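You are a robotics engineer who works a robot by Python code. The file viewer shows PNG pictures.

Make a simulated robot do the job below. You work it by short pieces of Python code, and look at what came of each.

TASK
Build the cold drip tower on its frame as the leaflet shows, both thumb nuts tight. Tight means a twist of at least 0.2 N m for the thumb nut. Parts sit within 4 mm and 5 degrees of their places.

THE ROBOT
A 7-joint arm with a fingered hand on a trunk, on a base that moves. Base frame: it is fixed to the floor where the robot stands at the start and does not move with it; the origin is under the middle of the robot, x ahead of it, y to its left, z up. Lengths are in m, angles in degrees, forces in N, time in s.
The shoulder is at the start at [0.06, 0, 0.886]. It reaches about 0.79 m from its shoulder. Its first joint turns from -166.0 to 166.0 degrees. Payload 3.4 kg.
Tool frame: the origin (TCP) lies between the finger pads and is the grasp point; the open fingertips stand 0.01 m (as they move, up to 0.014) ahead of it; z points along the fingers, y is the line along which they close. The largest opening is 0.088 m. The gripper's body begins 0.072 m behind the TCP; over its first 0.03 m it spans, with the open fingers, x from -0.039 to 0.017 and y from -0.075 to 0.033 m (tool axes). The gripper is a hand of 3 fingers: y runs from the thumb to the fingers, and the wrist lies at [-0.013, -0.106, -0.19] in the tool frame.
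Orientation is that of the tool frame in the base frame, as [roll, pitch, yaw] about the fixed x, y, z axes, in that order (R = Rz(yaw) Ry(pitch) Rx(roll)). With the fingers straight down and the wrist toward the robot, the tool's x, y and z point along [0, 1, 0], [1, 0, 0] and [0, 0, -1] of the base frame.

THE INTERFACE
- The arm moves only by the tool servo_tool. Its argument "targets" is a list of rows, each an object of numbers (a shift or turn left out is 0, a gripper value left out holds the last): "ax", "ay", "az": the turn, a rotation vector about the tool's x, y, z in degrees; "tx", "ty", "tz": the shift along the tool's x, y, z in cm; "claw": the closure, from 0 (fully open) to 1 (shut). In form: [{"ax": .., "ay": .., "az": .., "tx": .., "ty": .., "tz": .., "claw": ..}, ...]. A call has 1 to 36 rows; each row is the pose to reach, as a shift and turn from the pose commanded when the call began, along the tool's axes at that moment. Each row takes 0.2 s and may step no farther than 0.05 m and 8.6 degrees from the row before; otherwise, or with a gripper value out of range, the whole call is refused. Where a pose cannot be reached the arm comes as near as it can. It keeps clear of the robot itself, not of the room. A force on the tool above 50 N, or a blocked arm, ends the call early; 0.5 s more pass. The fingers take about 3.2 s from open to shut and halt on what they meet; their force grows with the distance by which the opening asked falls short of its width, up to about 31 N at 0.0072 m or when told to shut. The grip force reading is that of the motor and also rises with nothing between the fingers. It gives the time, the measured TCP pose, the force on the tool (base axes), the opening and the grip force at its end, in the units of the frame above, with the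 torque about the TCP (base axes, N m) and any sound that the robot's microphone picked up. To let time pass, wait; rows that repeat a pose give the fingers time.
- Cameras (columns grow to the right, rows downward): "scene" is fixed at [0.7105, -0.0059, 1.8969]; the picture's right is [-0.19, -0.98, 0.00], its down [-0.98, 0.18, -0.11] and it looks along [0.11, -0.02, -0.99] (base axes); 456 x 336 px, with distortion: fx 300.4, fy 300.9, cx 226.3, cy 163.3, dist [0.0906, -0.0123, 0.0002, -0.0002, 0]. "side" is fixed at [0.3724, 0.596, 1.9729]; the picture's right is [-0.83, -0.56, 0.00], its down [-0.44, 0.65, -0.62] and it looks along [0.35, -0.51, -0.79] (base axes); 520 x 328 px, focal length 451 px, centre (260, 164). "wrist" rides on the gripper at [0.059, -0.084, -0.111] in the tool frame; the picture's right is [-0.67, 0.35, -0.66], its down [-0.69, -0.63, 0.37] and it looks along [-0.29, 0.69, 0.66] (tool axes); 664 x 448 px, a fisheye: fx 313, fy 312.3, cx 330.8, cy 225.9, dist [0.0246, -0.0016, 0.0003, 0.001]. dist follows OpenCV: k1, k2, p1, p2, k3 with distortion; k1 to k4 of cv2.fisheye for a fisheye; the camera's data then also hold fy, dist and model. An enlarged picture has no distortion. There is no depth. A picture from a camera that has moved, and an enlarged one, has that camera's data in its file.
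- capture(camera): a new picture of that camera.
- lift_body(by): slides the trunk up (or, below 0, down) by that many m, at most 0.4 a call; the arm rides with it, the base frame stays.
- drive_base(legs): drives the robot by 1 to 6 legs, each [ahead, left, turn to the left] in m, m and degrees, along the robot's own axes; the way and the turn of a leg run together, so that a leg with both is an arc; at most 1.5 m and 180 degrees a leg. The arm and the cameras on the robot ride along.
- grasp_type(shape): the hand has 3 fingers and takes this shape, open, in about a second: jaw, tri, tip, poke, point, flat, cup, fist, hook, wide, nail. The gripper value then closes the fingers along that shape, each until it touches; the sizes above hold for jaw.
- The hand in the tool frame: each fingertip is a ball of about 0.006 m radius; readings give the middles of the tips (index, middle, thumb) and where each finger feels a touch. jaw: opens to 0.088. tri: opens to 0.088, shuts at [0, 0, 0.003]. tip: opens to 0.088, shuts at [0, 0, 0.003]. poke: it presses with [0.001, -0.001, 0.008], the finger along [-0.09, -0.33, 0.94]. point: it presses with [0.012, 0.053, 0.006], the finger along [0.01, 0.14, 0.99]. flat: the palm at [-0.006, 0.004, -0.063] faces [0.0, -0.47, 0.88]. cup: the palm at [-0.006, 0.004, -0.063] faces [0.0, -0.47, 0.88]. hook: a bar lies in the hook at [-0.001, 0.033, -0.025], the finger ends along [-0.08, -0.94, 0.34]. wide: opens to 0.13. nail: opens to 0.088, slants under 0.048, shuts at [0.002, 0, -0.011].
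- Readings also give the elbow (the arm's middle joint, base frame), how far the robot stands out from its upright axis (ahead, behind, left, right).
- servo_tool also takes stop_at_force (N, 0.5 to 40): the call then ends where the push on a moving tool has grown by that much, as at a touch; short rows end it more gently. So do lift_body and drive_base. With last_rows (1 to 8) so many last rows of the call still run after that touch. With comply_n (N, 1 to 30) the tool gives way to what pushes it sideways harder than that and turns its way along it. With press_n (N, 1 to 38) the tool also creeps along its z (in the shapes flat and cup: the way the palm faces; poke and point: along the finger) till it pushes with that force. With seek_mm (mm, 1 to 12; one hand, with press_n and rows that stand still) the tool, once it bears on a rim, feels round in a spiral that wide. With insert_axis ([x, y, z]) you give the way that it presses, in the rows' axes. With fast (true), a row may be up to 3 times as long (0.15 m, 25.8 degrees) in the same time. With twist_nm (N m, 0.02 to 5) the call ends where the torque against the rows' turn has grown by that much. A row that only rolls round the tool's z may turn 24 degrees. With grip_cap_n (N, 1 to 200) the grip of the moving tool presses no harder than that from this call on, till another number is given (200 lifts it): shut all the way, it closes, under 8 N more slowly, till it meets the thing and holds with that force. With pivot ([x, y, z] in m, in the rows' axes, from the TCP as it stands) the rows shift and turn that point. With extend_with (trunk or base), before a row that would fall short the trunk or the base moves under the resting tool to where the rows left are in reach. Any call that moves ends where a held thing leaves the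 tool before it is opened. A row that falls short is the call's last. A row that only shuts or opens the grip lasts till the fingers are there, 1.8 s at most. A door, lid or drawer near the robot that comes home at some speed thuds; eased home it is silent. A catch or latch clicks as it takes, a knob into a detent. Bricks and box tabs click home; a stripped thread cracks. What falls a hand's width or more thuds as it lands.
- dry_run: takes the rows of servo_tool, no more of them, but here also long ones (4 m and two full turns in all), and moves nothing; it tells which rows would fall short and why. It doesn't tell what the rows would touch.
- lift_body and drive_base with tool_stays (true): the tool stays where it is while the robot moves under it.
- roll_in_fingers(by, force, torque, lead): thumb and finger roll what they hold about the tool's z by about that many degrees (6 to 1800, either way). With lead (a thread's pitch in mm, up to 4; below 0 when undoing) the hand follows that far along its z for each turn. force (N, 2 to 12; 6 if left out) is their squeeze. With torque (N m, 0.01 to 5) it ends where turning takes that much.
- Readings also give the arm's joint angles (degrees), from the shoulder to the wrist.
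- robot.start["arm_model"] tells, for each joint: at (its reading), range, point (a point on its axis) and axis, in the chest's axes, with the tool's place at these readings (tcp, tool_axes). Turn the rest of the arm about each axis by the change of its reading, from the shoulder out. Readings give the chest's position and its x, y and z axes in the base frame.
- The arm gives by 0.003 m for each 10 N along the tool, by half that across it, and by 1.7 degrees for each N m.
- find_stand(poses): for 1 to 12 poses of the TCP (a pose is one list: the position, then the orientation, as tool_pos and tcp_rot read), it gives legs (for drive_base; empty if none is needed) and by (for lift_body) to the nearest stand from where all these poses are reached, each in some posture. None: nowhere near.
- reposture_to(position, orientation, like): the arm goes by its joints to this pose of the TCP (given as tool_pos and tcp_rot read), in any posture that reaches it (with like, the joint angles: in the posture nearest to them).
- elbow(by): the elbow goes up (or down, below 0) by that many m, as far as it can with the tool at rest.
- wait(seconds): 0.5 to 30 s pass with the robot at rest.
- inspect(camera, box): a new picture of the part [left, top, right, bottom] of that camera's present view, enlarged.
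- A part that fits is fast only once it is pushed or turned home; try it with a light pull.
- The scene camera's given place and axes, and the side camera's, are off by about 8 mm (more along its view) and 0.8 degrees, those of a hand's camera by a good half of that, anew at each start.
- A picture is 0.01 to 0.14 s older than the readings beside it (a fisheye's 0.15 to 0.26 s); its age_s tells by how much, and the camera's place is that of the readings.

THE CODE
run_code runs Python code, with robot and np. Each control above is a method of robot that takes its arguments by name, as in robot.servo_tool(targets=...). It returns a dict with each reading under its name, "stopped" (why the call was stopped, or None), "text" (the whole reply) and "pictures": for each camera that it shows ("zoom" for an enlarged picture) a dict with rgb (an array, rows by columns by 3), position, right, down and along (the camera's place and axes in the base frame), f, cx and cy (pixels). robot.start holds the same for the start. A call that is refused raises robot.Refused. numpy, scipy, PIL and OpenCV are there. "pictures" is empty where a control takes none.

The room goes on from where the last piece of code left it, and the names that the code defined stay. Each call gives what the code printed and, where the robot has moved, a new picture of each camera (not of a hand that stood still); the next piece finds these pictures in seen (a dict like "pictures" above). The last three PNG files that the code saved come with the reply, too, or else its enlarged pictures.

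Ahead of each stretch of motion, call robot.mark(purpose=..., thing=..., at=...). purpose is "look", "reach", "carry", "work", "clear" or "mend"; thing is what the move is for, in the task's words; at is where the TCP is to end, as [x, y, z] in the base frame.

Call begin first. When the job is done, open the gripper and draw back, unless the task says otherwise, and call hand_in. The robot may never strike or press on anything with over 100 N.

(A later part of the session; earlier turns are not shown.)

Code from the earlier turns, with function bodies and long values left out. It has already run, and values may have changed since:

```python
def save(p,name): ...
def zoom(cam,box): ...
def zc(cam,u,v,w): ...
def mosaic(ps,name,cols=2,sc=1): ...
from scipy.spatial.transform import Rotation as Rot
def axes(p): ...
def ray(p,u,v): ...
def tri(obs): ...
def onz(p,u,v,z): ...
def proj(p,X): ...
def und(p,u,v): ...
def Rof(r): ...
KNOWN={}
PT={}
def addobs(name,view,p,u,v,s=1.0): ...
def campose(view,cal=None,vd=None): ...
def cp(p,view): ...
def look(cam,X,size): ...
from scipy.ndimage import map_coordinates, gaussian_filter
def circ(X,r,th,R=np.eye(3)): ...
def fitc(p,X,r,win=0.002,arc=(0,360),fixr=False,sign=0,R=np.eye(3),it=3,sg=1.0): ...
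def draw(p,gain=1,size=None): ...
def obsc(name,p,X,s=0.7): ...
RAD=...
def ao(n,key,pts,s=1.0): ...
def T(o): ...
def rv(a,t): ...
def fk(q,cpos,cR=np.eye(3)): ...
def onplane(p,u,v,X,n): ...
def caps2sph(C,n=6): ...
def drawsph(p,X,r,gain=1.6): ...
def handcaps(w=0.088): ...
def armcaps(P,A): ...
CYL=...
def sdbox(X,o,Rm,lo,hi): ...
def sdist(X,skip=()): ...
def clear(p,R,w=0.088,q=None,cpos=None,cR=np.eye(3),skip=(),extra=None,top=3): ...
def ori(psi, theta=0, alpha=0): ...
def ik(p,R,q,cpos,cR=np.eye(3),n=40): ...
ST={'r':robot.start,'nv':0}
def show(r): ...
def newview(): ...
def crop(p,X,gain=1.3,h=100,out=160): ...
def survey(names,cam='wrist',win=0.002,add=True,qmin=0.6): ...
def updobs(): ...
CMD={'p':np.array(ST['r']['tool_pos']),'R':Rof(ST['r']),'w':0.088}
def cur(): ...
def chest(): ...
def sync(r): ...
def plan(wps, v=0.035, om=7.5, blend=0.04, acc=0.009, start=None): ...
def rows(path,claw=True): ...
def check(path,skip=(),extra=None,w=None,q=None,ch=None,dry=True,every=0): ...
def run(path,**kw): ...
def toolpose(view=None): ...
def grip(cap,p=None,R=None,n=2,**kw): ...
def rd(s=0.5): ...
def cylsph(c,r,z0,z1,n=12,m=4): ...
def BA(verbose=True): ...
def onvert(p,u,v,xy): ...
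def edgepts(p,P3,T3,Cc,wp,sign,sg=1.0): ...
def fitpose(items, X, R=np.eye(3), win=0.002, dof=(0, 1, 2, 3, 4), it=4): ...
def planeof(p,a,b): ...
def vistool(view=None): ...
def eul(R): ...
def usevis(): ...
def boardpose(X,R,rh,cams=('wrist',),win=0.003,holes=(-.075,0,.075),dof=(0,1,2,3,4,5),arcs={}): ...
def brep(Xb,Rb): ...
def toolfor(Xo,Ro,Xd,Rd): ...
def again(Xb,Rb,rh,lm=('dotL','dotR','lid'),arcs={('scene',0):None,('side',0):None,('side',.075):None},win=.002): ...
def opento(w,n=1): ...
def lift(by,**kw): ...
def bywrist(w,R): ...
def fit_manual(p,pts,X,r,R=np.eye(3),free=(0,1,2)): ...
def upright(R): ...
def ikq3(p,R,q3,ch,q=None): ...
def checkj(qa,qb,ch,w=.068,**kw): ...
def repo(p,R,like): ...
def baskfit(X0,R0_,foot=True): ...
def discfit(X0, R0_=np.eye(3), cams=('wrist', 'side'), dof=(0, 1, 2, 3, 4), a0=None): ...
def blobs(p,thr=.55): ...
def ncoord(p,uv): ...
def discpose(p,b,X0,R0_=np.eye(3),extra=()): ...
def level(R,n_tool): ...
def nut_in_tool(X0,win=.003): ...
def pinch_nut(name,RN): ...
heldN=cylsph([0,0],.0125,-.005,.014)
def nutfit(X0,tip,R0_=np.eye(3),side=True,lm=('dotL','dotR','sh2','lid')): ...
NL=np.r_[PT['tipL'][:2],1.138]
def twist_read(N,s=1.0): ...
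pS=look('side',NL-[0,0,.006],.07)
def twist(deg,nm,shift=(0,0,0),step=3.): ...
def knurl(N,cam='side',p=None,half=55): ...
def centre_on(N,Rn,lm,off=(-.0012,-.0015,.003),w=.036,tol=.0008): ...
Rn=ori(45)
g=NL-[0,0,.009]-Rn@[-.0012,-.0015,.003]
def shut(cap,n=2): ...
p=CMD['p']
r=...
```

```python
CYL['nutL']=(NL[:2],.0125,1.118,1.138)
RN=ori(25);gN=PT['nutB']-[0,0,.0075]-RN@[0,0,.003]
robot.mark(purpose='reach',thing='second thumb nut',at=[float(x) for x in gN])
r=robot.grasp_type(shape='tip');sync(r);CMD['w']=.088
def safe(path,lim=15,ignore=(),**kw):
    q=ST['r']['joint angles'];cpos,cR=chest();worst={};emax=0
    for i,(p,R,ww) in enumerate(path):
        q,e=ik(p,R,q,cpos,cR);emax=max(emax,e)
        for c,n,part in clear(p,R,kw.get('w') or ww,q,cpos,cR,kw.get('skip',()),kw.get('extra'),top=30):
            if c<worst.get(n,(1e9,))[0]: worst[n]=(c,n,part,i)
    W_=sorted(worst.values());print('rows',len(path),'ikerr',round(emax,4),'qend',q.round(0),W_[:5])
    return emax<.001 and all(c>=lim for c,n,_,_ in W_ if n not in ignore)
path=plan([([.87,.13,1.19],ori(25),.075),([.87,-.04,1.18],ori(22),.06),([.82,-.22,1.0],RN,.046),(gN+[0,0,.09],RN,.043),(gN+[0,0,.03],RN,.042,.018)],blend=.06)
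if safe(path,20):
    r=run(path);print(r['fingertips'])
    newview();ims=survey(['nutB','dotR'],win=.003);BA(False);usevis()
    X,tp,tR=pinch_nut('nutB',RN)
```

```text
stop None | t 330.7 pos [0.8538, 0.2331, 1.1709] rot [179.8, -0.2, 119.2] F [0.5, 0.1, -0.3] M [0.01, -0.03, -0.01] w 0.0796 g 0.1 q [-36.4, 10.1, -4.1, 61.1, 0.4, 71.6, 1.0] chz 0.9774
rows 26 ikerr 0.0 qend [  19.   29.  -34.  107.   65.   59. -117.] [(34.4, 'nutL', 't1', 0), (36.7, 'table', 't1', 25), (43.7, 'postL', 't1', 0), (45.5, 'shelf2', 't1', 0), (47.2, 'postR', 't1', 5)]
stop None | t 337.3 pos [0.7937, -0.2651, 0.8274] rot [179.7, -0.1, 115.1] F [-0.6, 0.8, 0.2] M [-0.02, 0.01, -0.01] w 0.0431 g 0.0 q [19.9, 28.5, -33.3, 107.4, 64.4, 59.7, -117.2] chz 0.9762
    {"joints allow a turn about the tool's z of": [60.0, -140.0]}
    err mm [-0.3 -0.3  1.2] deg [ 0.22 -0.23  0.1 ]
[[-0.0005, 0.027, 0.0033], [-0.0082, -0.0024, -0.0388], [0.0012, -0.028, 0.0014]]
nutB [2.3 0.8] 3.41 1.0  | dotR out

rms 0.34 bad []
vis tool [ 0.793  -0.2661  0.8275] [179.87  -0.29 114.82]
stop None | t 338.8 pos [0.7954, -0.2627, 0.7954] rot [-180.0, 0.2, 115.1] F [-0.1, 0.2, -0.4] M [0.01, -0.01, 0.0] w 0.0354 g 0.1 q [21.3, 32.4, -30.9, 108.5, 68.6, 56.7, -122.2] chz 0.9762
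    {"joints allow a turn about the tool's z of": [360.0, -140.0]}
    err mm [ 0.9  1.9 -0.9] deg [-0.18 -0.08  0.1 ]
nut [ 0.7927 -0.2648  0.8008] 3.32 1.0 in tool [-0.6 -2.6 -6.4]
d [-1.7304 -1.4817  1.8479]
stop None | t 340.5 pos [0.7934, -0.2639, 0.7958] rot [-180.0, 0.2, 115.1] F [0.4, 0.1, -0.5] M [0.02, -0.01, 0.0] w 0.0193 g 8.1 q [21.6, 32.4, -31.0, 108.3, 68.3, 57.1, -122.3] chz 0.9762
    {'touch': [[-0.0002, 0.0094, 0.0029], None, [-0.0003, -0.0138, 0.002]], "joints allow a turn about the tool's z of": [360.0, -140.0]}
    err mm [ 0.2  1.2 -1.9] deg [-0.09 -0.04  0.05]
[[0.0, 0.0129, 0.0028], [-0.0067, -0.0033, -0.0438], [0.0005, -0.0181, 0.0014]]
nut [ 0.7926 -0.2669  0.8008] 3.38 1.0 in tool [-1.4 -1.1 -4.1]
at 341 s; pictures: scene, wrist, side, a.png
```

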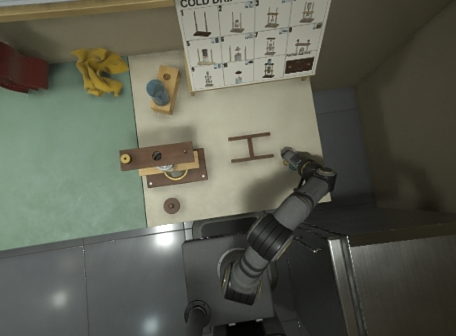

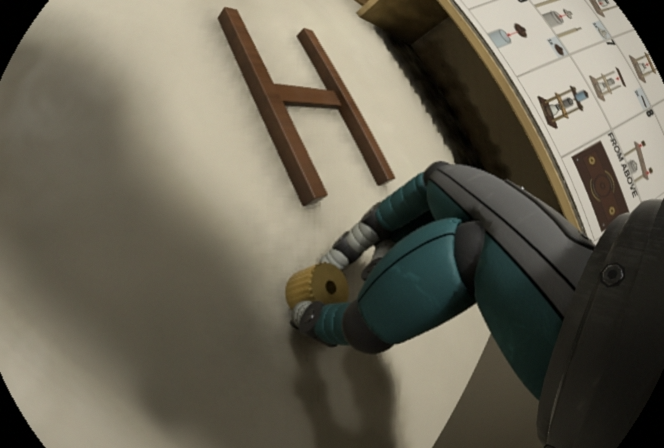

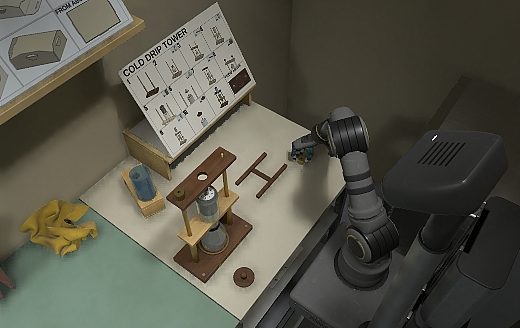

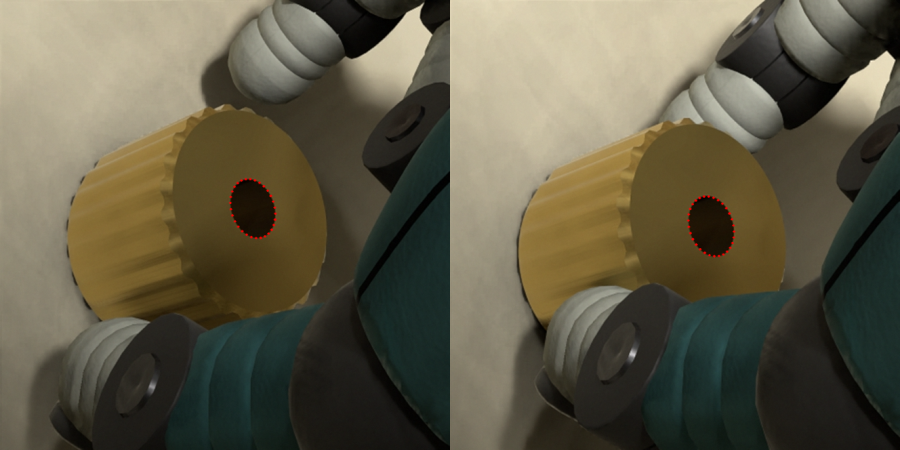

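```python
OX=np.array([-.0009,-.0017,-.005]);CMD['p'],CMD['R']=(tp+cur()[0])/2,RN
RP=ori(25);end=PT['tipR']+[0,0,.006+.02]-RP@OX
robot.mark(purpose='carry',thing='second thumb nut',at=[float(end[0]),float(end[1]),1.135])
p=CMD['p']
path=plan([(p+[0,0,.05],None,None,.018),([.82,-.2,1.03],RP,None,.032),([.845,-.06,1.19],RP,None,.03),([*end[:2],1.19],RP,None,.022),(end,RP,None,.007)],blend=.05,acc=.006)
if safe(path,25,ignore=('table','postR','shelf2'),w=.02,extra=heldN):
    r=run(path)
    X,R=nutfit(None,'tipR',lm=('dotL','dotR','sh2','lid','nl') if RAD.update(nl=.00335,nr=.00335) is None else ())
```

```text
rows 31 ikerr 0.0 qend [-20.  -7. -10.  84.  10.  68. -19.] [(5.2, 'table', 'held', 0), (8.4, 'postR', 'held', 30), (20.8, 'shelf2', 'held', 30), (91.7, 'knob', 'held', 30), (96.7, 'bask2', 'held', 30)]
stop None | t 347.2 pos [0.8408, 0.0708, 1.1501] rot [-180.0, 0.2, 115.1] F [0.3, 0.3, 0.2] M [-0.02, 0.03, 0.0] w 0.0192 g 7.7 q [-15.2, -7.0, -5.7, 84.3, 10.9, 67.6, -19.4] chz 0.9762
    {'touch': [[0.0001, 0.0098, 0.0039], None, [0.0008, -0.0128, 0.0019]], "joints allow a turn about the tool's z of": [100.0, -70.0]}
    err mm [-2.5  2.5 -2.5] deg [-0.18 -0.08  0.1 ]
dotL [ 1.5 -0.8] 4.07 1.0  | dotR [ 1.5 -0.8] 4.06 1.0  | sh2 [ 0.8 -0.1] 12.66 0.77  | lid [ 1.4 -0.7] 6.03 1.0  | nl [ 1.2 -0.7] 3.34 1.0  | 
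rms 0.34 bad []
vis tool [0.8411 0.0704 1.1515] [179.97   0.14 115.04]
nut top [0.8399 0.0689 1.1567] tilt [ 0.8 -0.9] foot-tip mm [-2.3  2.4  6. ] [1.0, 0.6, 0.64, 0.51, 0.82] in tool [-0.9 -1.7 -5.1]
at 347 s; pictures: scene, wrist, side, a.png
```

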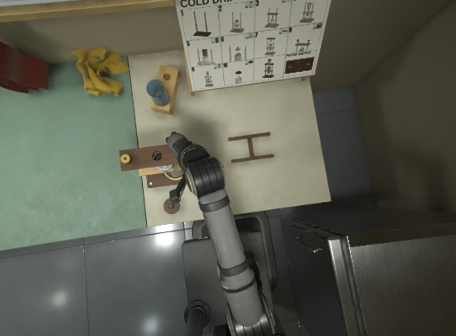

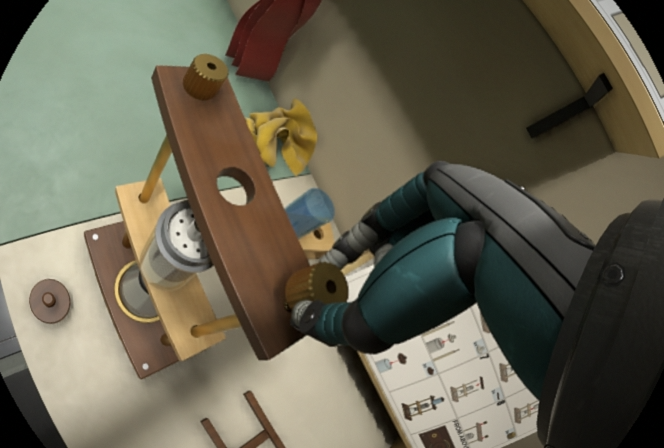

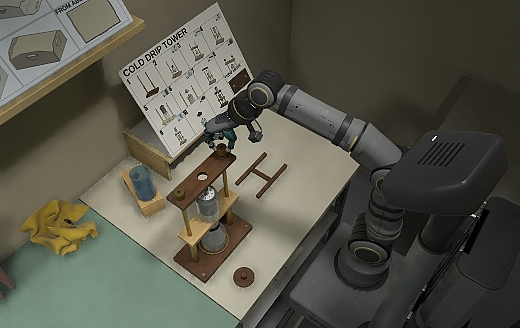

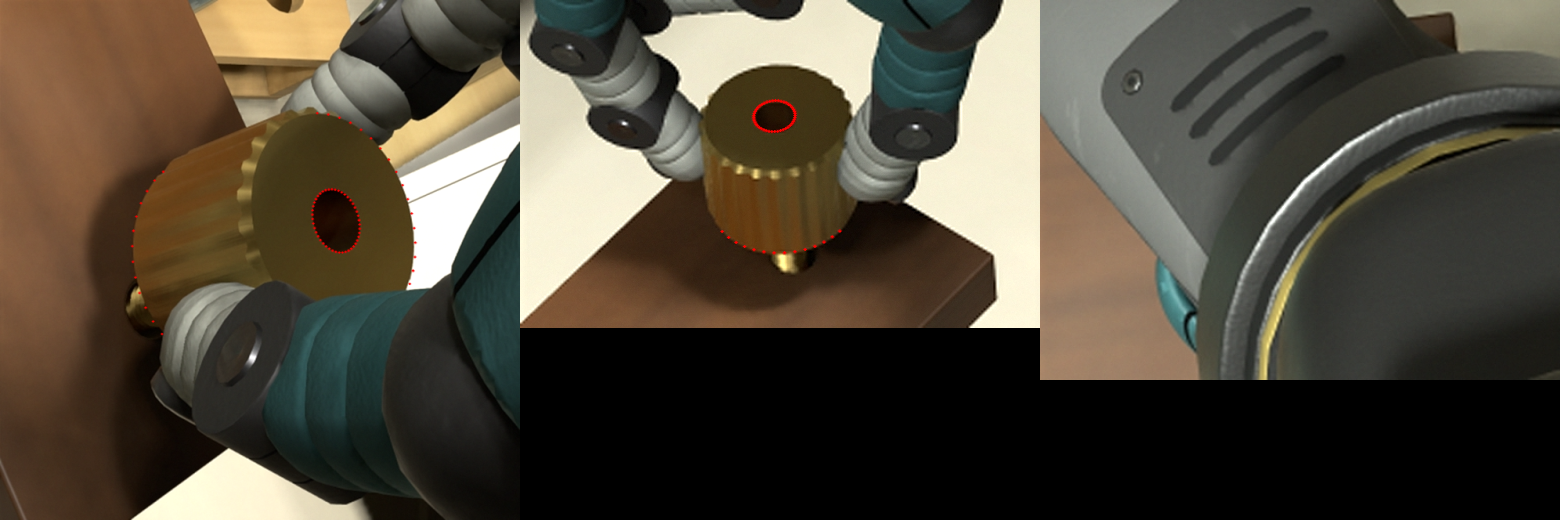

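```python
LR=('dotL','dotR','sh2','lid','nl')
p=CMD['p']+[.0022,-.0023,-.002]
r=run(plan([(p,None,None,.002)]),stop_at_force=4)
X,R=nutfit(None,'tipR',lm=LR);e=(X-.02*R[:,2]-PT['tipR'])
if np.linalg.norm(e[:2])<.0016:
    p=CMD['p']-[e[0]*.8,e[1]*.8,0]
    r=run([(p-[0,0,z],CMD['R'],0) for z in np.arange(.0005,e[2]+.0145,.00125)],stop_at_force=3.5)
    X,R=nutfit(None,'tipR',lm=LR)
```

```text
stop None | t 348.3 pos [0.8439, 0.0689, 1.15] rot [-180.0, 0.2, 115.1] F [-0.6, -0.3, -1.1] M [-0.01, 0.01, 0.0] w 0.0192 g 7.9 q [-15.0, -6.5, -6.1, 84.1, 11.3, 67.4, -20.1] chz 0.9762
    {'touch': [[-0.0003, 0.0107, 0.0028], None, [0.0002, -0.0137, 0.0018]], "joints allow a turn about the tool's z of": [100.0, -70.0]}
    err mm [0.6 0.8 0.5] deg [-0.06  0.    0.06]
dotL [-0.5 -2.2] 4.07 1.0  | dotR [-0.2 -2.3] 4.06 1.0  | sh2 [ 0.  -1.3] 12.61 0.78  | lid [ 0.3 -0.3] 6.49 0.3 REJ | nl [-0.1 -1.2] 3.35 1.0  | 
rms 0.34 bad []
vis tool [0.8439 0.0686 1.1496] [179.94   0.13 115.07]
nut top [0.843  0.067  1.1544] tilt [ 0.7 -1.2] foot-tip mm [0.8 0.6 3.7] [1.0, 0.96, 0.73, 0.18, 0.04] in tool [-1.1 -1.4 -4.8]
stop stopped in row 14: the force on the tool changed by as much as was asked; the commanded pose now lies on the row's line, as far along as the tool got | t 351.9 pos [0.8437, 0.0686, 1.1362] rot [-180.0, 0.2, 115.1] F [-1.3, 1.2, 0.7] M [-0.02, 0.01, 0.03] w 0.0192 g 8.1 q [-14.9, -7.6, -6.1, 87.8, 11.4, 64.8, -20.7] chz 0.9765
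    {'touch': [[0.0004, 0.0098, 0.003], None, [-0.0005, -0.0128, 0.0024]], "joints allow a turn about the tool's z of": [110.0, -80.0], 'stopped in row 14': "the force on the tool changed by as much as was asked; the commanded pose now lies on the row's line, as far along as the tool got"}
    err mm [0.5 0.5 3.4] deg [-0.09  0.03  0.03]
dotL [-1.2 -1.3] 4.06 1.0  | dotR [-1.7 -1.1] 4.06 1.0  | sh2 [-1.  -0.7] 12.55 0.76  | lid [-1.3 -0.9] 6.03 1.0  | nl [-1.1 -1.4] 3.32 1.0  | 
rms 0.34 bad []
vis tool [0.8437 0.0669 1.1358] [179.89   0.17 115.01]
nut top [0.8427 0.0661 1.1418] tilt [0.6 0.2] foot-tip mm [ 0.5 -0.8 -9. ] [1.0, 0.04, 0.94, 0.47, 1.0] in tool [-0.3 -1.3 -5.9]
at 352 s; pictures: scene, wrist, side, a.png
```

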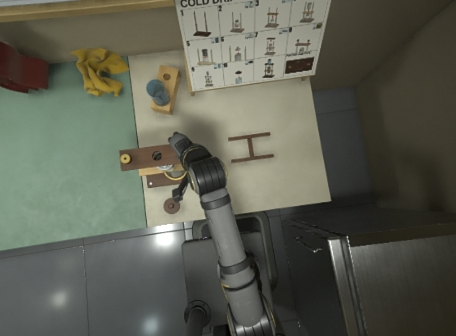

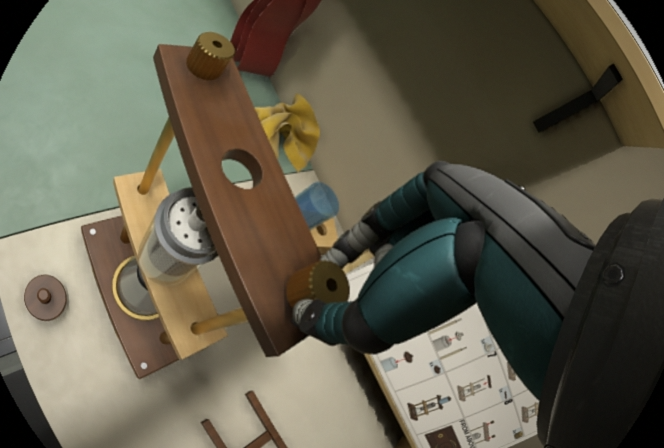

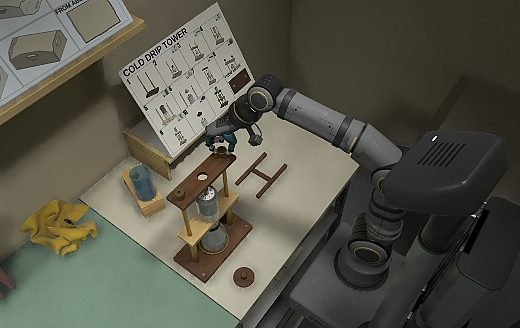

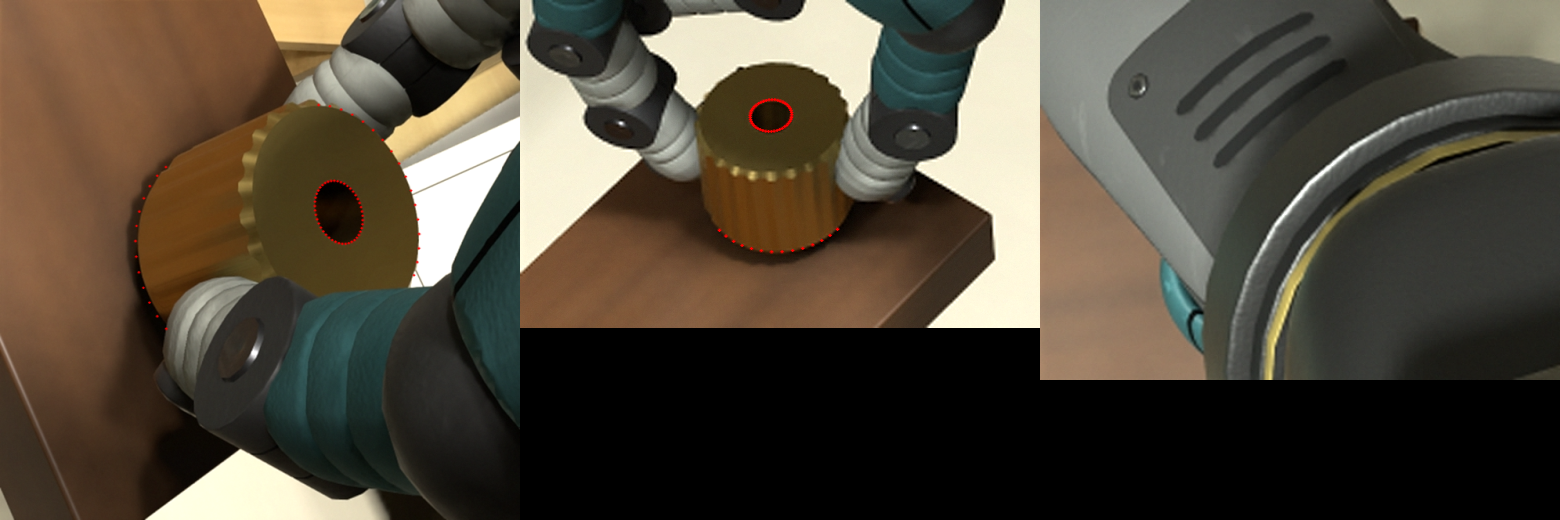

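```python
NR=np.r_[PT['tipR'][:2],1.138]
robot.mark(purpose='work',thing='second thumb nut',at=[float(NR[0]),float(NR[1]),1.132])
for i in range(2):
    r=robot.roll_in_fingers(by=1440 if i==0 else 600,force=8,torque=0.08,lead=1.0);sync(r);CMD['w']=r['width']
    X,R=nutfit(NR+[0,0,.001],'tipR',lm=LR);knurl(np.r_[NR[:2],X[2]],half=40)
    if r['stopped']: break
```

```text
stop the twist at the wrist rose to the torque asked for | t 409.2 pos [0.8427, 0.0673, 1.132] rot [-180.0, 0.2, 115.1] F [-0.8, -0.1, 0.3] M [-0.01, -0.03, -0.01] w 0.028 g 0.1 q [-14.9, -7.9, -6.1, 88.7, 11.5, 64.3, -20.9] chz 0.9765
    {'fingers rolled': 1210.0, 'strokes': 29}
dotL [-1.1 -0.2] 4.07 1.0  | dotR [-1.3 -0.3] 4.07 1.0  | sh2 [-0.9  0.5] 12.6 0.72  | lid [-1.2 -0.1] 6.04 1.0  | nl [-0.9  0.2] 3.34 1.0  | 
rms 0.34 bad []
vis tool [0.8432 0.0662 1.1329] [179.95   0.19 114.99]
nut top [0.8428 0.0661 1.1376] tilt [0.5 0.2] foot-tip mm [  0.6  -0.7 -13. ] [1.0, 0.44, 0.97, 0.5, 0.79] in tool [ 0.2 -0.4 -4.8]
knurl side 0.3 amp 3206 0.84
at 409 s; pictures: scene, wrist, side, a.png
```

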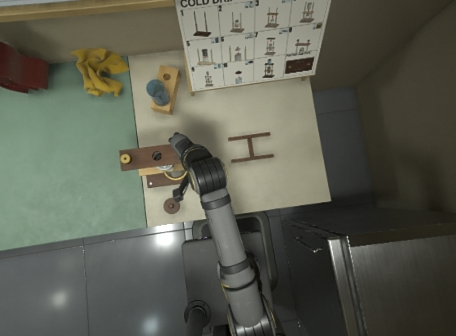

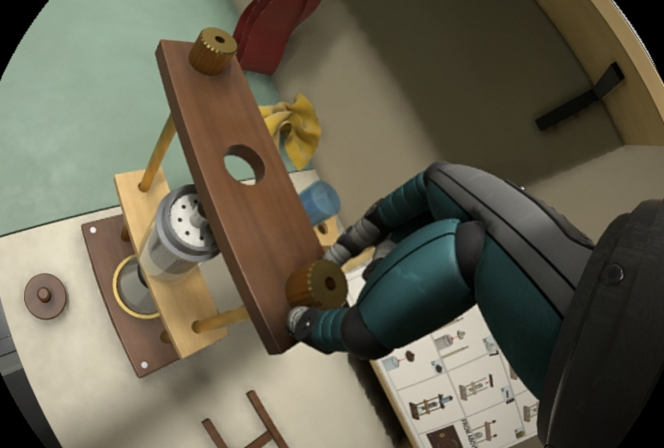

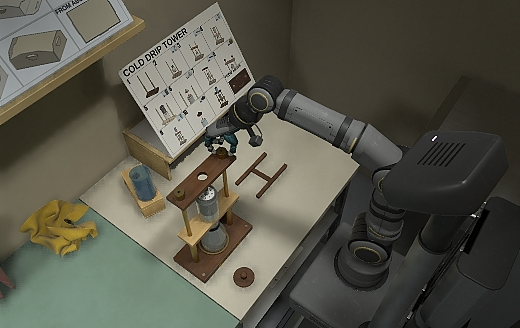

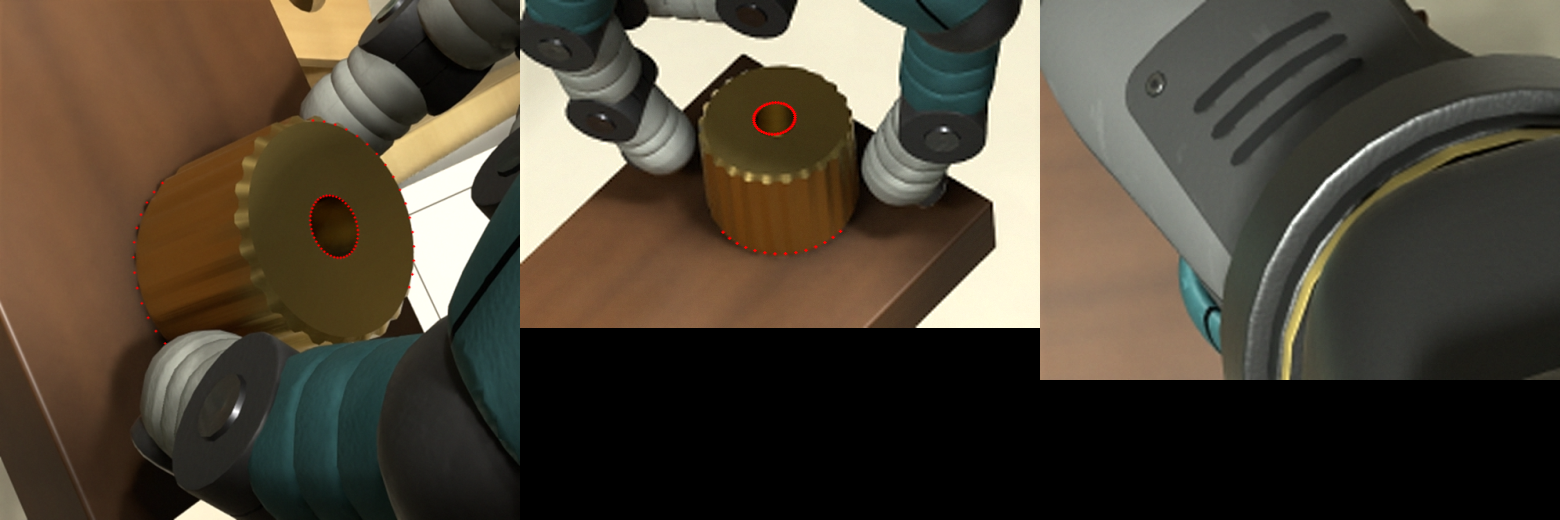

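```python
NR=np.array([0.8426,0.0663,1.1378]);EN=np.array([0.0002,-.001,-.005])
def nutstate(r):
    global EN
    newview();tp,tR=vistool();X0=tp+tR@EN;p=look('wrist',X0-[0,0,.004],.055)
    X,rr,q=fitc(p,X0,.00335,.003,sign=1,fixr=True);e=tR.T@(X-tp)
    if q>.6: EN=np.r_[e[:2],EN[2]]
    Rr=Rof(r);F_=Rr.T@np.array(r['wrist_force']);M=Rr.T@np.array(r['ft_torque']);Mn=-(M+np.cross(-EN,F_))[2]
    tc=r.get('touch') or [None]*3
    ang=[None if t is None else round(float(np.degrees(np.arcsin(np.clip((t[0]-EN[0])/.0122,-1,1))))) for t in tc]
    print('   nut in tool',(EN*1000).round(1),q,'F',F_.round(1),'torque',round(Mn,3),'contact angles',ang,end=' ');knurl(X,'wrist',p=p,half=35)
    return Mn,ang,F_
r=shut(24);Mn,ang,F_=nutstate(r)
log=[]
for i in range(7):
    sx=float(np.clip(0.8*(EN[0]-.0004)-.0004,-.002,.002))
    r=twist(6,.34,(sx,0,0),step=3.);Mn,ang,F_=nutstate(r);log.append(Mn)
    if r['stopped'] or Mn>=.29 or ang[2] is None or ang[0] is None or ang[2]>28 or ang[0]<-30: break
print(np.round(log,3))
if ang[2] is not None and ang[0] is not None: r=opento(.036)
newview();knurl(NR,half=40)
```

```text
stop None | t 410.7 pos [0.8417, 0.0684, 1.1329] rot [-179.9, 0.2, 115.3] F [-2.0, 3.8, 0.3] M [0.02, 0.02, 0.06] w 0.0163 g 23.7 q [-15.0, -7.9, -6.0, 88.8, 11.6, 64.2, -20.8] chz 0.9765
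    {'mean force': [-0.49, 1.59, 0.13], 'touch': [[0.0004, 0.0111, 0.003], None, [-0.0012, -0.0133, 0.0025]], "joints allow a turn about the tool's z of": [110.0, -80.0]}
    tips [[0.0011, 0.0126, 0.003], [-0.0072, -0.0024, -0.0463], [-0.0012, -0.016, 0.0016]]
   nut in tool [-2.7 -0.7 -5. ] 1.0 F [ 4.3 -0.2 -0.3] torque 0.064 contact angles [15, None, 7] knurl wrist 0.4 amp 667 1.0
stop None | t 411.7 pos [0.8421, 0.0683, 1.133] rot [179.7, 0.3, 109.7] F [-3.4, 6.3, 0.7] M [0.01, 0.03, 0.14] w 0.016 g 23.7 q [-14.6, -8.9, -4.1, 89.9, 7.1, 62.6, -13.2] chz 0.9771
    {'touch': [[-0.0007, 0.0109, 0.0029], None, [-0.0016, -0.0131, 0.0022]], "joints allow a turn about the tool's z of": [100.0, -80.0]}
[[0.0011, 0.0126, 0.003], [-0.0076, -0.0015, -0.0484], [-0.0012, -0.016, 0.0016]]
   nut in tool [-2.5 -0.7 -5. ] 1.0 F [ 7.1 -1.1 -0.7] torque 0.148 contact angles [8, None, 4] knurl wrist 15.0 amp 968 1.0
stop None | t 412.7 pos [0.8428, 0.0686, 1.1321] rot [179.9, 0.1, 103.8] F [-2.0, 9.5, -0.3] M [0.04, 0.02, 0.16] w 0.016 g 23.7 q [-14.0, -9.3, -2.0, 90.4, 2.7, 62.0, -4.9] chz 0.9771
    {'touch': [[0.0002, 0.0109, 0.003], None, [-0.0013, -0.0123, 0.0017]], "joints allow a turn about the tool's z of": [100.0, -90.0]}
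[[0.0017, 0.0133, 0.0033], [-0.0076, -0.0015, -0.0484], [-0.0012, -0.016, 0.0016]]
   nut in tool [-2.  -0.8 -5. ] 1.0 F [9.7 0.3 0.3] torque 0.167 contact angles [10, None, 3] knurl wrist 10.6 amp 1444 1.0
stop None | t 413.7 pos [0.8446, 0.0632, 1.1323] rot [-180.0, 0.0, 97.7] F [-3.0, 5.3, -0.6] M [0.02, -0.01, 0.1] w 0.0161 g 24.0 q [-13.2, -9.5, -0.2, 90.4, -1.8, 62.1, 3.0] chz 0.9772
    {'touch': [[0.0015, 0.0096, 0.0033], None, [0.0029, -0.013, 0.0014]], "joints allow a turn about the tool's z of": [90.0, -90.0]}
[[0.0011, 0.0124, 0.0031], [-0.0076, -0.0015, -0.0484], [0.0041, -0.0165, 0.0012]]
   nut in tool [-0.1 -1.2 -5. ] 1.0 F [ 5.7 -2.3  0.6] torque 0.107 contact angles [8, None, 14] knurl wrist 5.7 amp 1531 1.0
stop None | t 414.5 pos [0.8445, 0.0629, 1.1322] rot [180.0, 0.0, 91.9] F [-4.6, 6.2, -0.2] M [0.03, -0.01, 0.14] w 0.016 g 23.8 q [-12.5, -9.5, 2.0, 90.5, -6.4, 62.6, 11.3] chz 0.9772
    {'touch': [[0.0001, 0.0106, 0.0026], None, [0.0023, -0.0141, 0.0016]], "joints allow a turn about the tool's z of": [80.0, -100.0]}
[[-0.0002, 0.0126, 0.0029], [-0.0076, -0.0015, -0.0484], [0.0026, -0.0175, 0.0017]]
   nut in tool [-0.1 -1.2 -5. ] 0.24 F [ 6.3 -4.4  0.2] torque 0.148 contact angles [1, None, 11] knurl wrist 0.5 amp 42 0.3
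stop None | t 415.5 pos [0.8429, 0.0579, 1.1338] rot [180.0, 0.1, 85.4] F [-4.4, 0.4, -0.2] M [-0.02, 0.0, 0.0] w 0.0157 g 24.1 q [-11.8, -9.5, 4.0, 90.4, -11.2, 64.0, 19.8] chz 0.9772
    {'touch': [[0.0023, 0.0091, 0.0025], None, [0.0049, -0.013, 0.0018]], "joints allow a turn about the tool's z of": [80.0, -110.0]}
[[-0.0001, 0.0111, 0.0032], [-0.0076, -0.0015, -0.0484], [0.004, -0.0163, 0.0019]]
   nut in tool [-0.1 -1.2 -5. ] 0.37 F [ 0.  -4.4  0.2] torque 0.001 contact angles [11, None, 24] knurl wrist 10.4 amp 284 0.39
stop None | t 416.5 pos [0.8428, 0.0581, 1.1335] rot [180.0, 0.2, 79.4] F [-5.2, 1.8, 0.7] M [-0.01, -0.01, 0.01] w 0.0149 g 24.0 q [-11.4, -8.8, 6.3, 89.8, -15.9, 65.9, 28.1] chz 0.9757
    {'touch': [[0.0008, 0.0075, 0.0033], None, [0.0006, -0.0126, 0.0017]], "joints allow a turn about the tool's z of": [70.0, -110.0]}
[[-0.0001, 0.0111, 0.0032], [-0.0076, -0.0015, -0.0484], [0.0, -0.0159, 0.0018]]
   nut in tool [-0.1 -1.2 -5. ] 0.23 F [ 0.8 -5.4 -0.7] torque 0.012 contact angles [4, None, 3] knurl wrist 14.7 amp 82 0.38
stop None | t 417.3 pos [0.8427, 0.0577, 1.1334] rot [179.9, 0.3, 73.1] F [-4.4, 2.5, 0.8] M [0.01, 0.01, -0.01] w 0.0144 g 23.9 q [-11.1, -7.9, 8.4, 88.9, -20.1, 68.4, 36.1] chz 0.9757
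    {'touch': [[0.001, 0.0084, 0.0014], None, [0.0002, -0.0132, 0.0023]], "joints allow a turn about the tool's z of": [70.0, -120.0]}
[[0.0002, 0.0105, 0.0025], [-0.0076, -0.0015, -0.0484], [-0.0011, -0.0161, 0.002]]
   nut in tool [-0.1 -1.2 -5. ] 0.2 F [ 1.1 -4.9 -0.8] torque -0.008 contact angles [5, None, 1] knurl wrist 4.5 amp 85 0.28
[ 0.148  0.167  0.107  0.148  0.001  0.012 -0.008]
stop None | t 419.2 pos [0.8442, 0.0582, 1.1317] rot [179.9, 0.3, 73.0] F [0.4, -0.7, -0.7] M [0.0, -0.03, 0.01] w 0.0359 g 0.0 q [-11.1, -7.9, 8.4, 88.8, -20.2, 68.4, 36.2] chz 0.9774
    {'mean force': [-1.05, 0.59, 0.02], "joints allow a turn about the tool's z of": [70.0, -120.0]}
knurl side 5.6 amp 18 0.3
at 419 s; pictures: scene, wrist, side, 761_zoom.png, 764_zoom.png, 767_zoom.png
```

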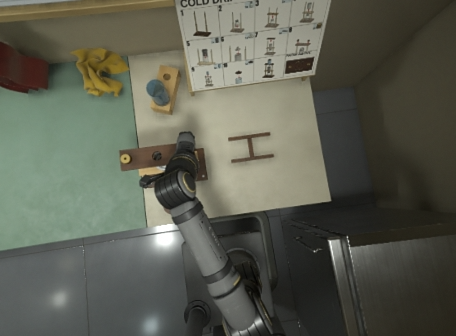

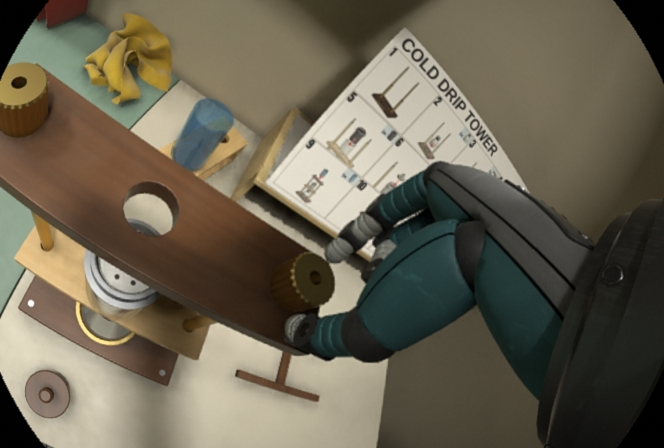

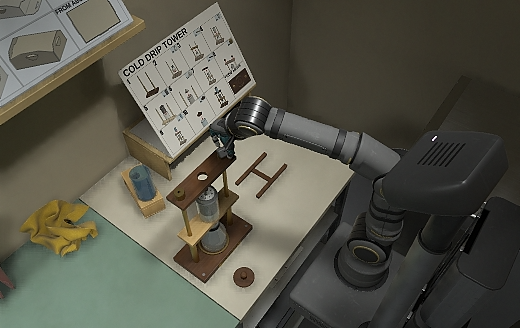

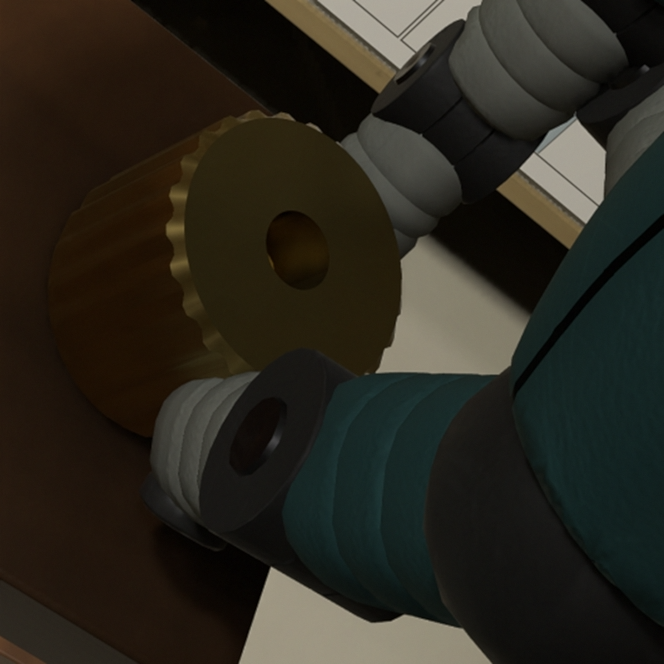

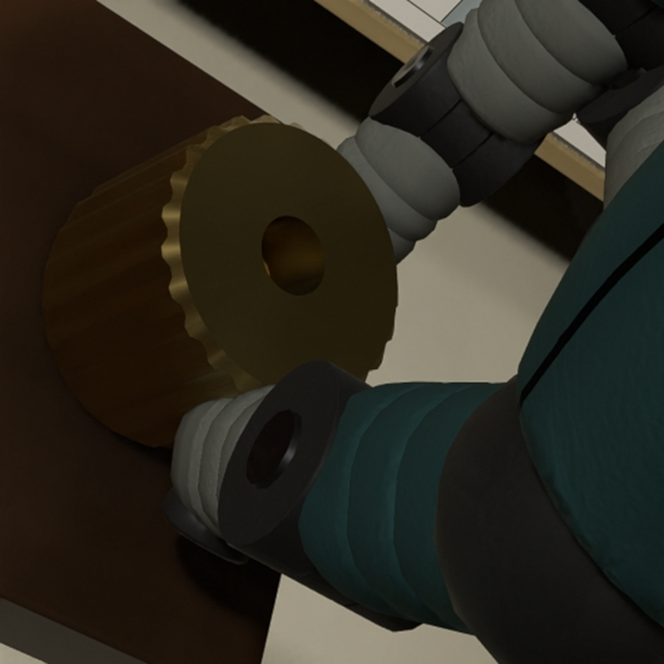

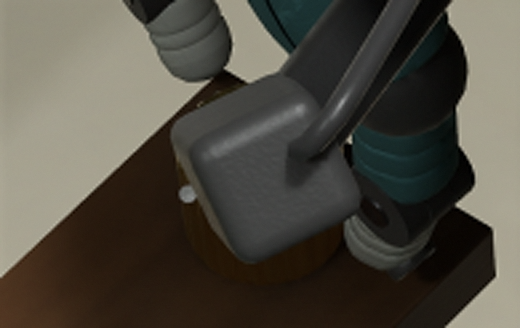

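```python
knurl(NR,'wrist',half=35)
def stroke(N,psi,lm,deg=16,nm=.3,offx=.0006,sh=-.001):
    global EN
    Rn=ori(psi);off=(offx,-.0013,.003);g=N-[0,0,.009]-Rn@np.array(off)
    newview();survey(lm,win=.003);BA(False);usevis()
    run(plan([(g,Rn,.037,.02)]))
    centre_on(N,Rn,lm,off=off)
    k0=knurl(N,'wrist',half=35);tp,tR=vistool();EN=tR.T@(N-tp)
    shut(200,1)
    rw=[];piv=np.array([-.0003,-.0015,0])
    for a in np.arange(2.,deg+.1,2.):
        t=np.array([sh*a/deg,0,0])+piv-Rot.from_euler('z',a,degrees=True).apply(piv);rw.append({'az':float(a),'tx':float(t[0]*100),'ty':float(t[1]*100)})
    r=robot.servo_tool(targets=rw,twist_nm=nm);tc=r.get('touch') or [None]*3
    if tc[2] is not None: r2=opento(.037)
    show(r);print(r['fingertips'])
    if tc[2] is None: ST['r']=r
    p=np.array(r['tool_pos']);F_=np.array(r['wrist_force']);print('torque about nut',(np.array(r['ft_torque'])+np.cross(p-N,F_))[2].round(3),'nut in tool',(Rof(r).T@(N-p)*1000).round(1))
    CMD['p'],CMD['R']=cur()
    newview();survey(lm,win=.003);BA(False);k1=knurl(N,'wrist',half=35);knurl(N,half=35);print('turned',round((k0-k1)%15,1))
    return r
r=stroke(NR,35,LR)
mosaic([draw(look('wrist',NR-[0,0,.006],.055),1.6,450)],'a.png',1)
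```

```text
knurl wrist 6.6 amp 2627 0.83
dotL [0.3 0.7] 4.07 1.0  | dotR [0.1 0.9] 4.05 1.0  | sh2 [-0.1  0.7] 12.53 0.61  | lid [0.5 0.9] 6.01 1.0  | nl [-0.1  0.2] 3.29 1.0  | 
rms 0.33 bad []
vis tool [0.8445 0.0569 1.132 ] [179.83   0.33  73.04]
stop None | t 422.5 pos [0.845, 0.0668, 1.1333] rot [179.9, 0.0, 125.0] F [0.7, -1.1, -0.8] M [-0.01, -0.01, -0.02] w 0.0362 g 0.1 q [-14.5, -5.3, -9.1, 86.2, 19.6, 67.8, -34.7] chz 0.9774
    {"joints allow a turn about the tool's z of": [120.0, -70.0]}
    err mm [1.  0.2 1.5] deg [ 0.06 -0.08  0.  ]
dotL [-0.8  0.5] 4.08 1.0  | dotR [1.7 0. ] 4.07 1.0  | sh2 [0.7 2.4] 12.73 0.74  | lid [-0.3 -0.7] 6.03 1.0  | nl [0.3 0.2] 3.81 0.27 REJ | 
rms 0.33 bad []
vis tool [0.8458 0.0652 1.1317] [179.68  -0.16 124.39]
d tool [ 2.1005 -0.7186 -0.0586]
stop None | t 423.2 pos [0.8439, 0.0674, 1.1308] rot [179.9, -0.1, 125.0] F [0.8, 0.5, 0.4] M [0.01, 0.03, -0.01] w 0.0351 g 0.0 q [-14.6, -5.7, -8.9, 86.6, 19.4, 67.6, -34.4] chz 0.9774
    {"joints allow a turn about the tool's z of": [120.0, -70.0]}
    err mm [-0.6  1.2 -1. ] deg [-0.17  0.14  0.61]
dotL [-0.8  0.5] 4.07 1.0  | dotR [-0.9  0. ] 4.07 1.0  | sh2 [-0.   0.9] 12.7 0.73  | lid [-1.   0.4] 6.04 1.0  | nl [0.1 1.4] 3.35 1.0  | 
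rms 0.33 bad []
vis tool [0.8443 0.0667 1.1326] [179.7   -0.08 125.  ]
d tool [-0.0046 -0.3176  0.8256]
knurl wrist 7.2 amp 2263 1.0
stop None | t 425.0 pos [0.8437, 0.0675, 1.1306] rot [179.8, -0.1, 125.0] F [-0.5, -0.3, -0.6] M [0.03, 0.01, 0.02] w 0.0152 g 30.9 q [-14.6, -5.7, -8.9, 86.7, 19.4, 67.6, -34.5] chz 0.9774
    {'mean force': [0.1, 0.04, 0.13], 'touch': [[-0.0003, 0.0096, 0.0029], None, [0.0003, -0.0142, 0.0012]], "joints allow a turn about the tool's z of": [120.0, -70.0]}
    tips [[0.0008, 0.0135, 0.0029], [-0.0071, -0.0026, -0.0454], [-0.0003, -0.0173, 0.002]]
stop None | t 429.4 pos [0.843, 0.0689, 1.1317] rot [179.6, -0.1, 110.0] F [-0.1, 0.1, -0.8] M [0.0, 0.0, -0.02] w 0.038 g 0.1 q [-14.1, -9.0, -3.9, 90.2, 7.9, 62.3, -13.7] chz 0.9774
    {'mean force': [-0.14, 0.71, 0.28], "joints allow a turn about the tool's z of": [100.0, -80.0]}
stop None | t 427.1 pos [0.8429, 0.0692, 1.1321] rot [179.7, -0.1, 109.5] F [-2.4, 2.8, 0.3] M [0.06, -0.01, 0.23] w 0.0136 g 30.7 q [-14.0, -8.8, -3.8, 90.0, 7.8, 62.4, -13.3] chz 0.9774
    {'touch': [[0.0003, 0.0097, 0.0029], None, [-0.0039, -0.0143, 0.002]], "joints allow a turn about the tool's z of": [100.0, -80.0]}
[[0.001, 0.0126, 0.0029], [-0.0074, -0.0017, -0.0496], [-0.0047, -0.0175, 0.0022]]
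torque about nut 0.238 nut in tool [-2.6 -1.2 -5.7]
dotL [ 0.6 -0.4] 4.07 1.0  | dotR [ 0.5 -0.2] 4.06 1.0  | sh2 [ 0.4 -0.3] 12.52 0.74  | lid [ 0.6 -0.2] 6.03 1.0  | nl [ 0.4 -0.7] 3.32 1.0  | 
rms 0.33 bad []
knurl wrist 5.6 amp 1502 1.0
knurl side 5.7 amp 2819 0.87
turned 1.6
at 429 s; pictures: scene, wrist, side, a.png
```

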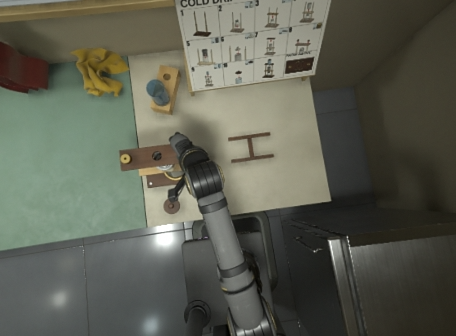

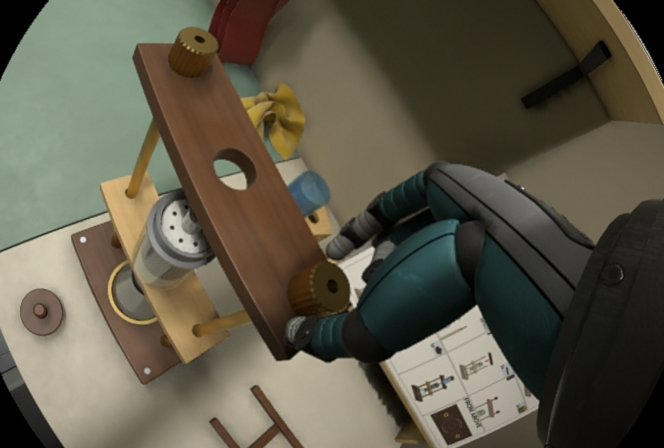

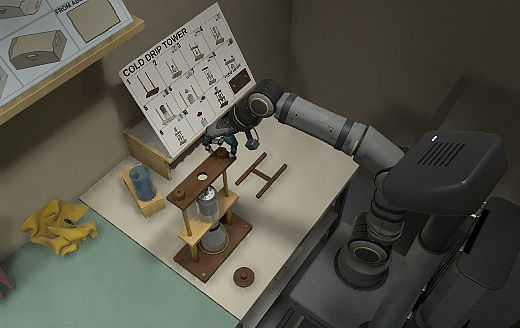

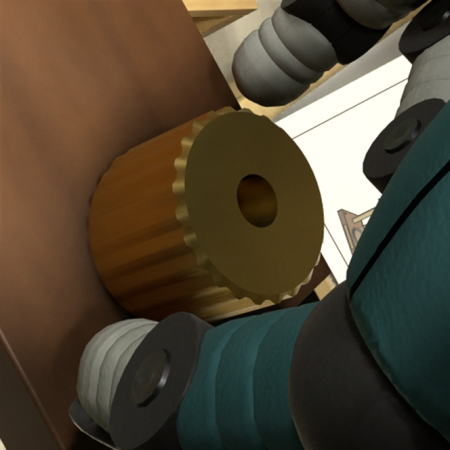

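```python
r=stroke(NR,20,LR,deg=22,nm=.31,offx=.001,sh=-.002)
```

```text
dotL [ 0.5 -0.4] 4.07 1.0  | dotR [ 0.5 -0.3] 4.06 1.0  | sh2 [ 0.4 -0.3] 12.54 0.71  | lid [ 0.6 -0.2] 6.03 1.0  | nl [ 0.4 -0.6] 3.32 1.0  | 
rms 0.32 bad []
vis tool [0.8442 0.0679 1.1316] [179.48  -0.1  109.81]
stop None | t 430.2 pos [0.8438, 0.0648, 1.1322] rot [-179.6, 0.1, 109.3] F [0.3, -0.6, 0.9] M [-0.02, -0.02, 0.0] w 0.0383 g 0.0 q [-13.9, -8.4, -3.9, 89.3, 7.3, 63.3, -13.3] chz 0.9774
    {"joints allow a turn about the tool's z of": [100.0, -80.0]}
    err mm [-0.4 -1.   0.4] deg [-0.23  0.34 -0.7 ]
dotL [ 0.8 -1.4] 4.05 1.0  | dotR [ 0.6 -1.4] 4.06 1.0  | sh2 [ 0.4 -1.3] 12.57 0.7  | lid [ 0.8 -1.3] 6.03 1.0  | nl [ 0.4 -1.4] 3.34 1.0  | 
rms 0.32 bad []
vis tool [0.8445 0.0649 1.1327] [-179.83    0.07  109.26]
d tool [0.9934 0.0051 0.8842]
stop None | t 431.1 pos [0.8424, 0.0651, 1.1329] rot [-179.6, 0.1, 109.3] F [0.1, 0.0, -0.4] M [0.02, 0.0, 0.01] w 0.035 g 0.1 q [-13.9, -8.6, -3.8, 89.5, 7.3, 63.2, -13.2] chz 0.9774
    {"joints allow a turn about the tool's z of": [100.0, -80.0]}
    err mm [-1.8 -0.5  0.9] deg [-0.11  0.21  0.04]
dotL [0.6 1.1] 4.08 1.0  | dotR [0.5 0.6] 4.07 1.0  | sh2 [1.  0.9] 12.66 0.72  | lid [0.4 1. ] 6.04 1.0  | nl [1.2 1.6] 3.37 1.0  | 
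rms 0.32 bad []
vis tool [0.8438 0.0648 1.1321] [-179.81    0.11  109.23]
d tool [0.8263 0.6688 0.3224]
stop None | t 432.0 pos [0.8442, 0.0658, 1.1311] rot [-179.6, 0.1, 109.3] F [0.2, 0.2, -0.2] M [-0.04, -0.01, 0.0] w 0.0316 g 0.0 q [-13.9, -8.4, -3.8, 89.4, 7.2, 63.1, -13.1] chz 0.9774
    {"joints allow a turn about the tool's z of": [100.0, -80.0]}
    err mm [ 0.1  0.2 -0.8] deg [-0.06  0.2   0.07]
dotL [-1.3  0.9] 4.06 1.0  | dotR [-0.9  1.1] 4.05 1.0  | sh2 [-1.5  0.7] 12.51 0.71  | lid [-1.   0.8] 6.03 1.0  | nl [-1.7  0.3] 3.33 1.0  | 
rms 0.32 bad []
vis tool [0.8442 0.0655 1.1319] [-179.82    0.1   109.23]
d tool [0.3224 0.116  0.0722]
knurl wrist 5.7 amp 1339 1.0
stop None | t 433.5 pos [0.8449, 0.066, 1.1313] rot [-179.6, 0.2, 109.3] F [0.8, -3.9, 0.5] M [-0.02, 0.0, -0.04] w 0.018 g 30.7 q [-13.9, -8.4, -3.8, 89.4, 7.2, 63.0, -13.1] chz 0.9774
    {'mean force': [-0.01, -1.03, 0.05], 'touch': [[0.0011, 0.0095, 0.0013], None, [0.0002, -0.013, 0.0013]], "joints allow a turn about the tool's z of": [100.0, -80.0]}
    tips [[-0.0006, 0.0135, 0.0021], [-0.0068, -0.0025, -0.0447], [-0.0006, -0.0172, 0.0022]]
stop None | t 436.3 pos [0.8504, 0.0553, 1.1306] rot [-179.7, 0.4, 86.8] F [12.7, -13.7, 0.2] M [-0.02, 0.0, -0.06] w 0.0081 g 31.0 q [-11.6, -8.7, 3.7, 89.7, -10.3, 63.6, 17.5] chz 0.9764
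    {'touch': [[0.0006, 0.0021, 0.0008], None, None], "joints allow a turn about the tool's z of": [80.0, -100.0]}
[[0.0022, 0.0024, 0.0017], [-0.0077, -0.0018, -0.0491], [-0.0032, 0.0039, -0.0039]]
torque about nut -0.027 nut in tool [10.5 -8.4 -7.2]
dotL [-0.8  0.1] 3.62 0.34 REJ | dotR [1.5 0.8] 4.06 1.0  | sh2 [1.5 0.4] 12.61 0.71  | lid [0.4 0.9] 6.45 0.43 REJ | nl [2.1 0.6] 3.3 1.0  | 
rms 0.32 bad []
knurl wrist 5.4 amp 1677 0.9
knurl side 5.7 amp 2952 0.89
turned 0.3
at 436 s; pictures: scene, wrist, side, 844_zoom.png, 845_zoom.png, 846_zoom.png
```

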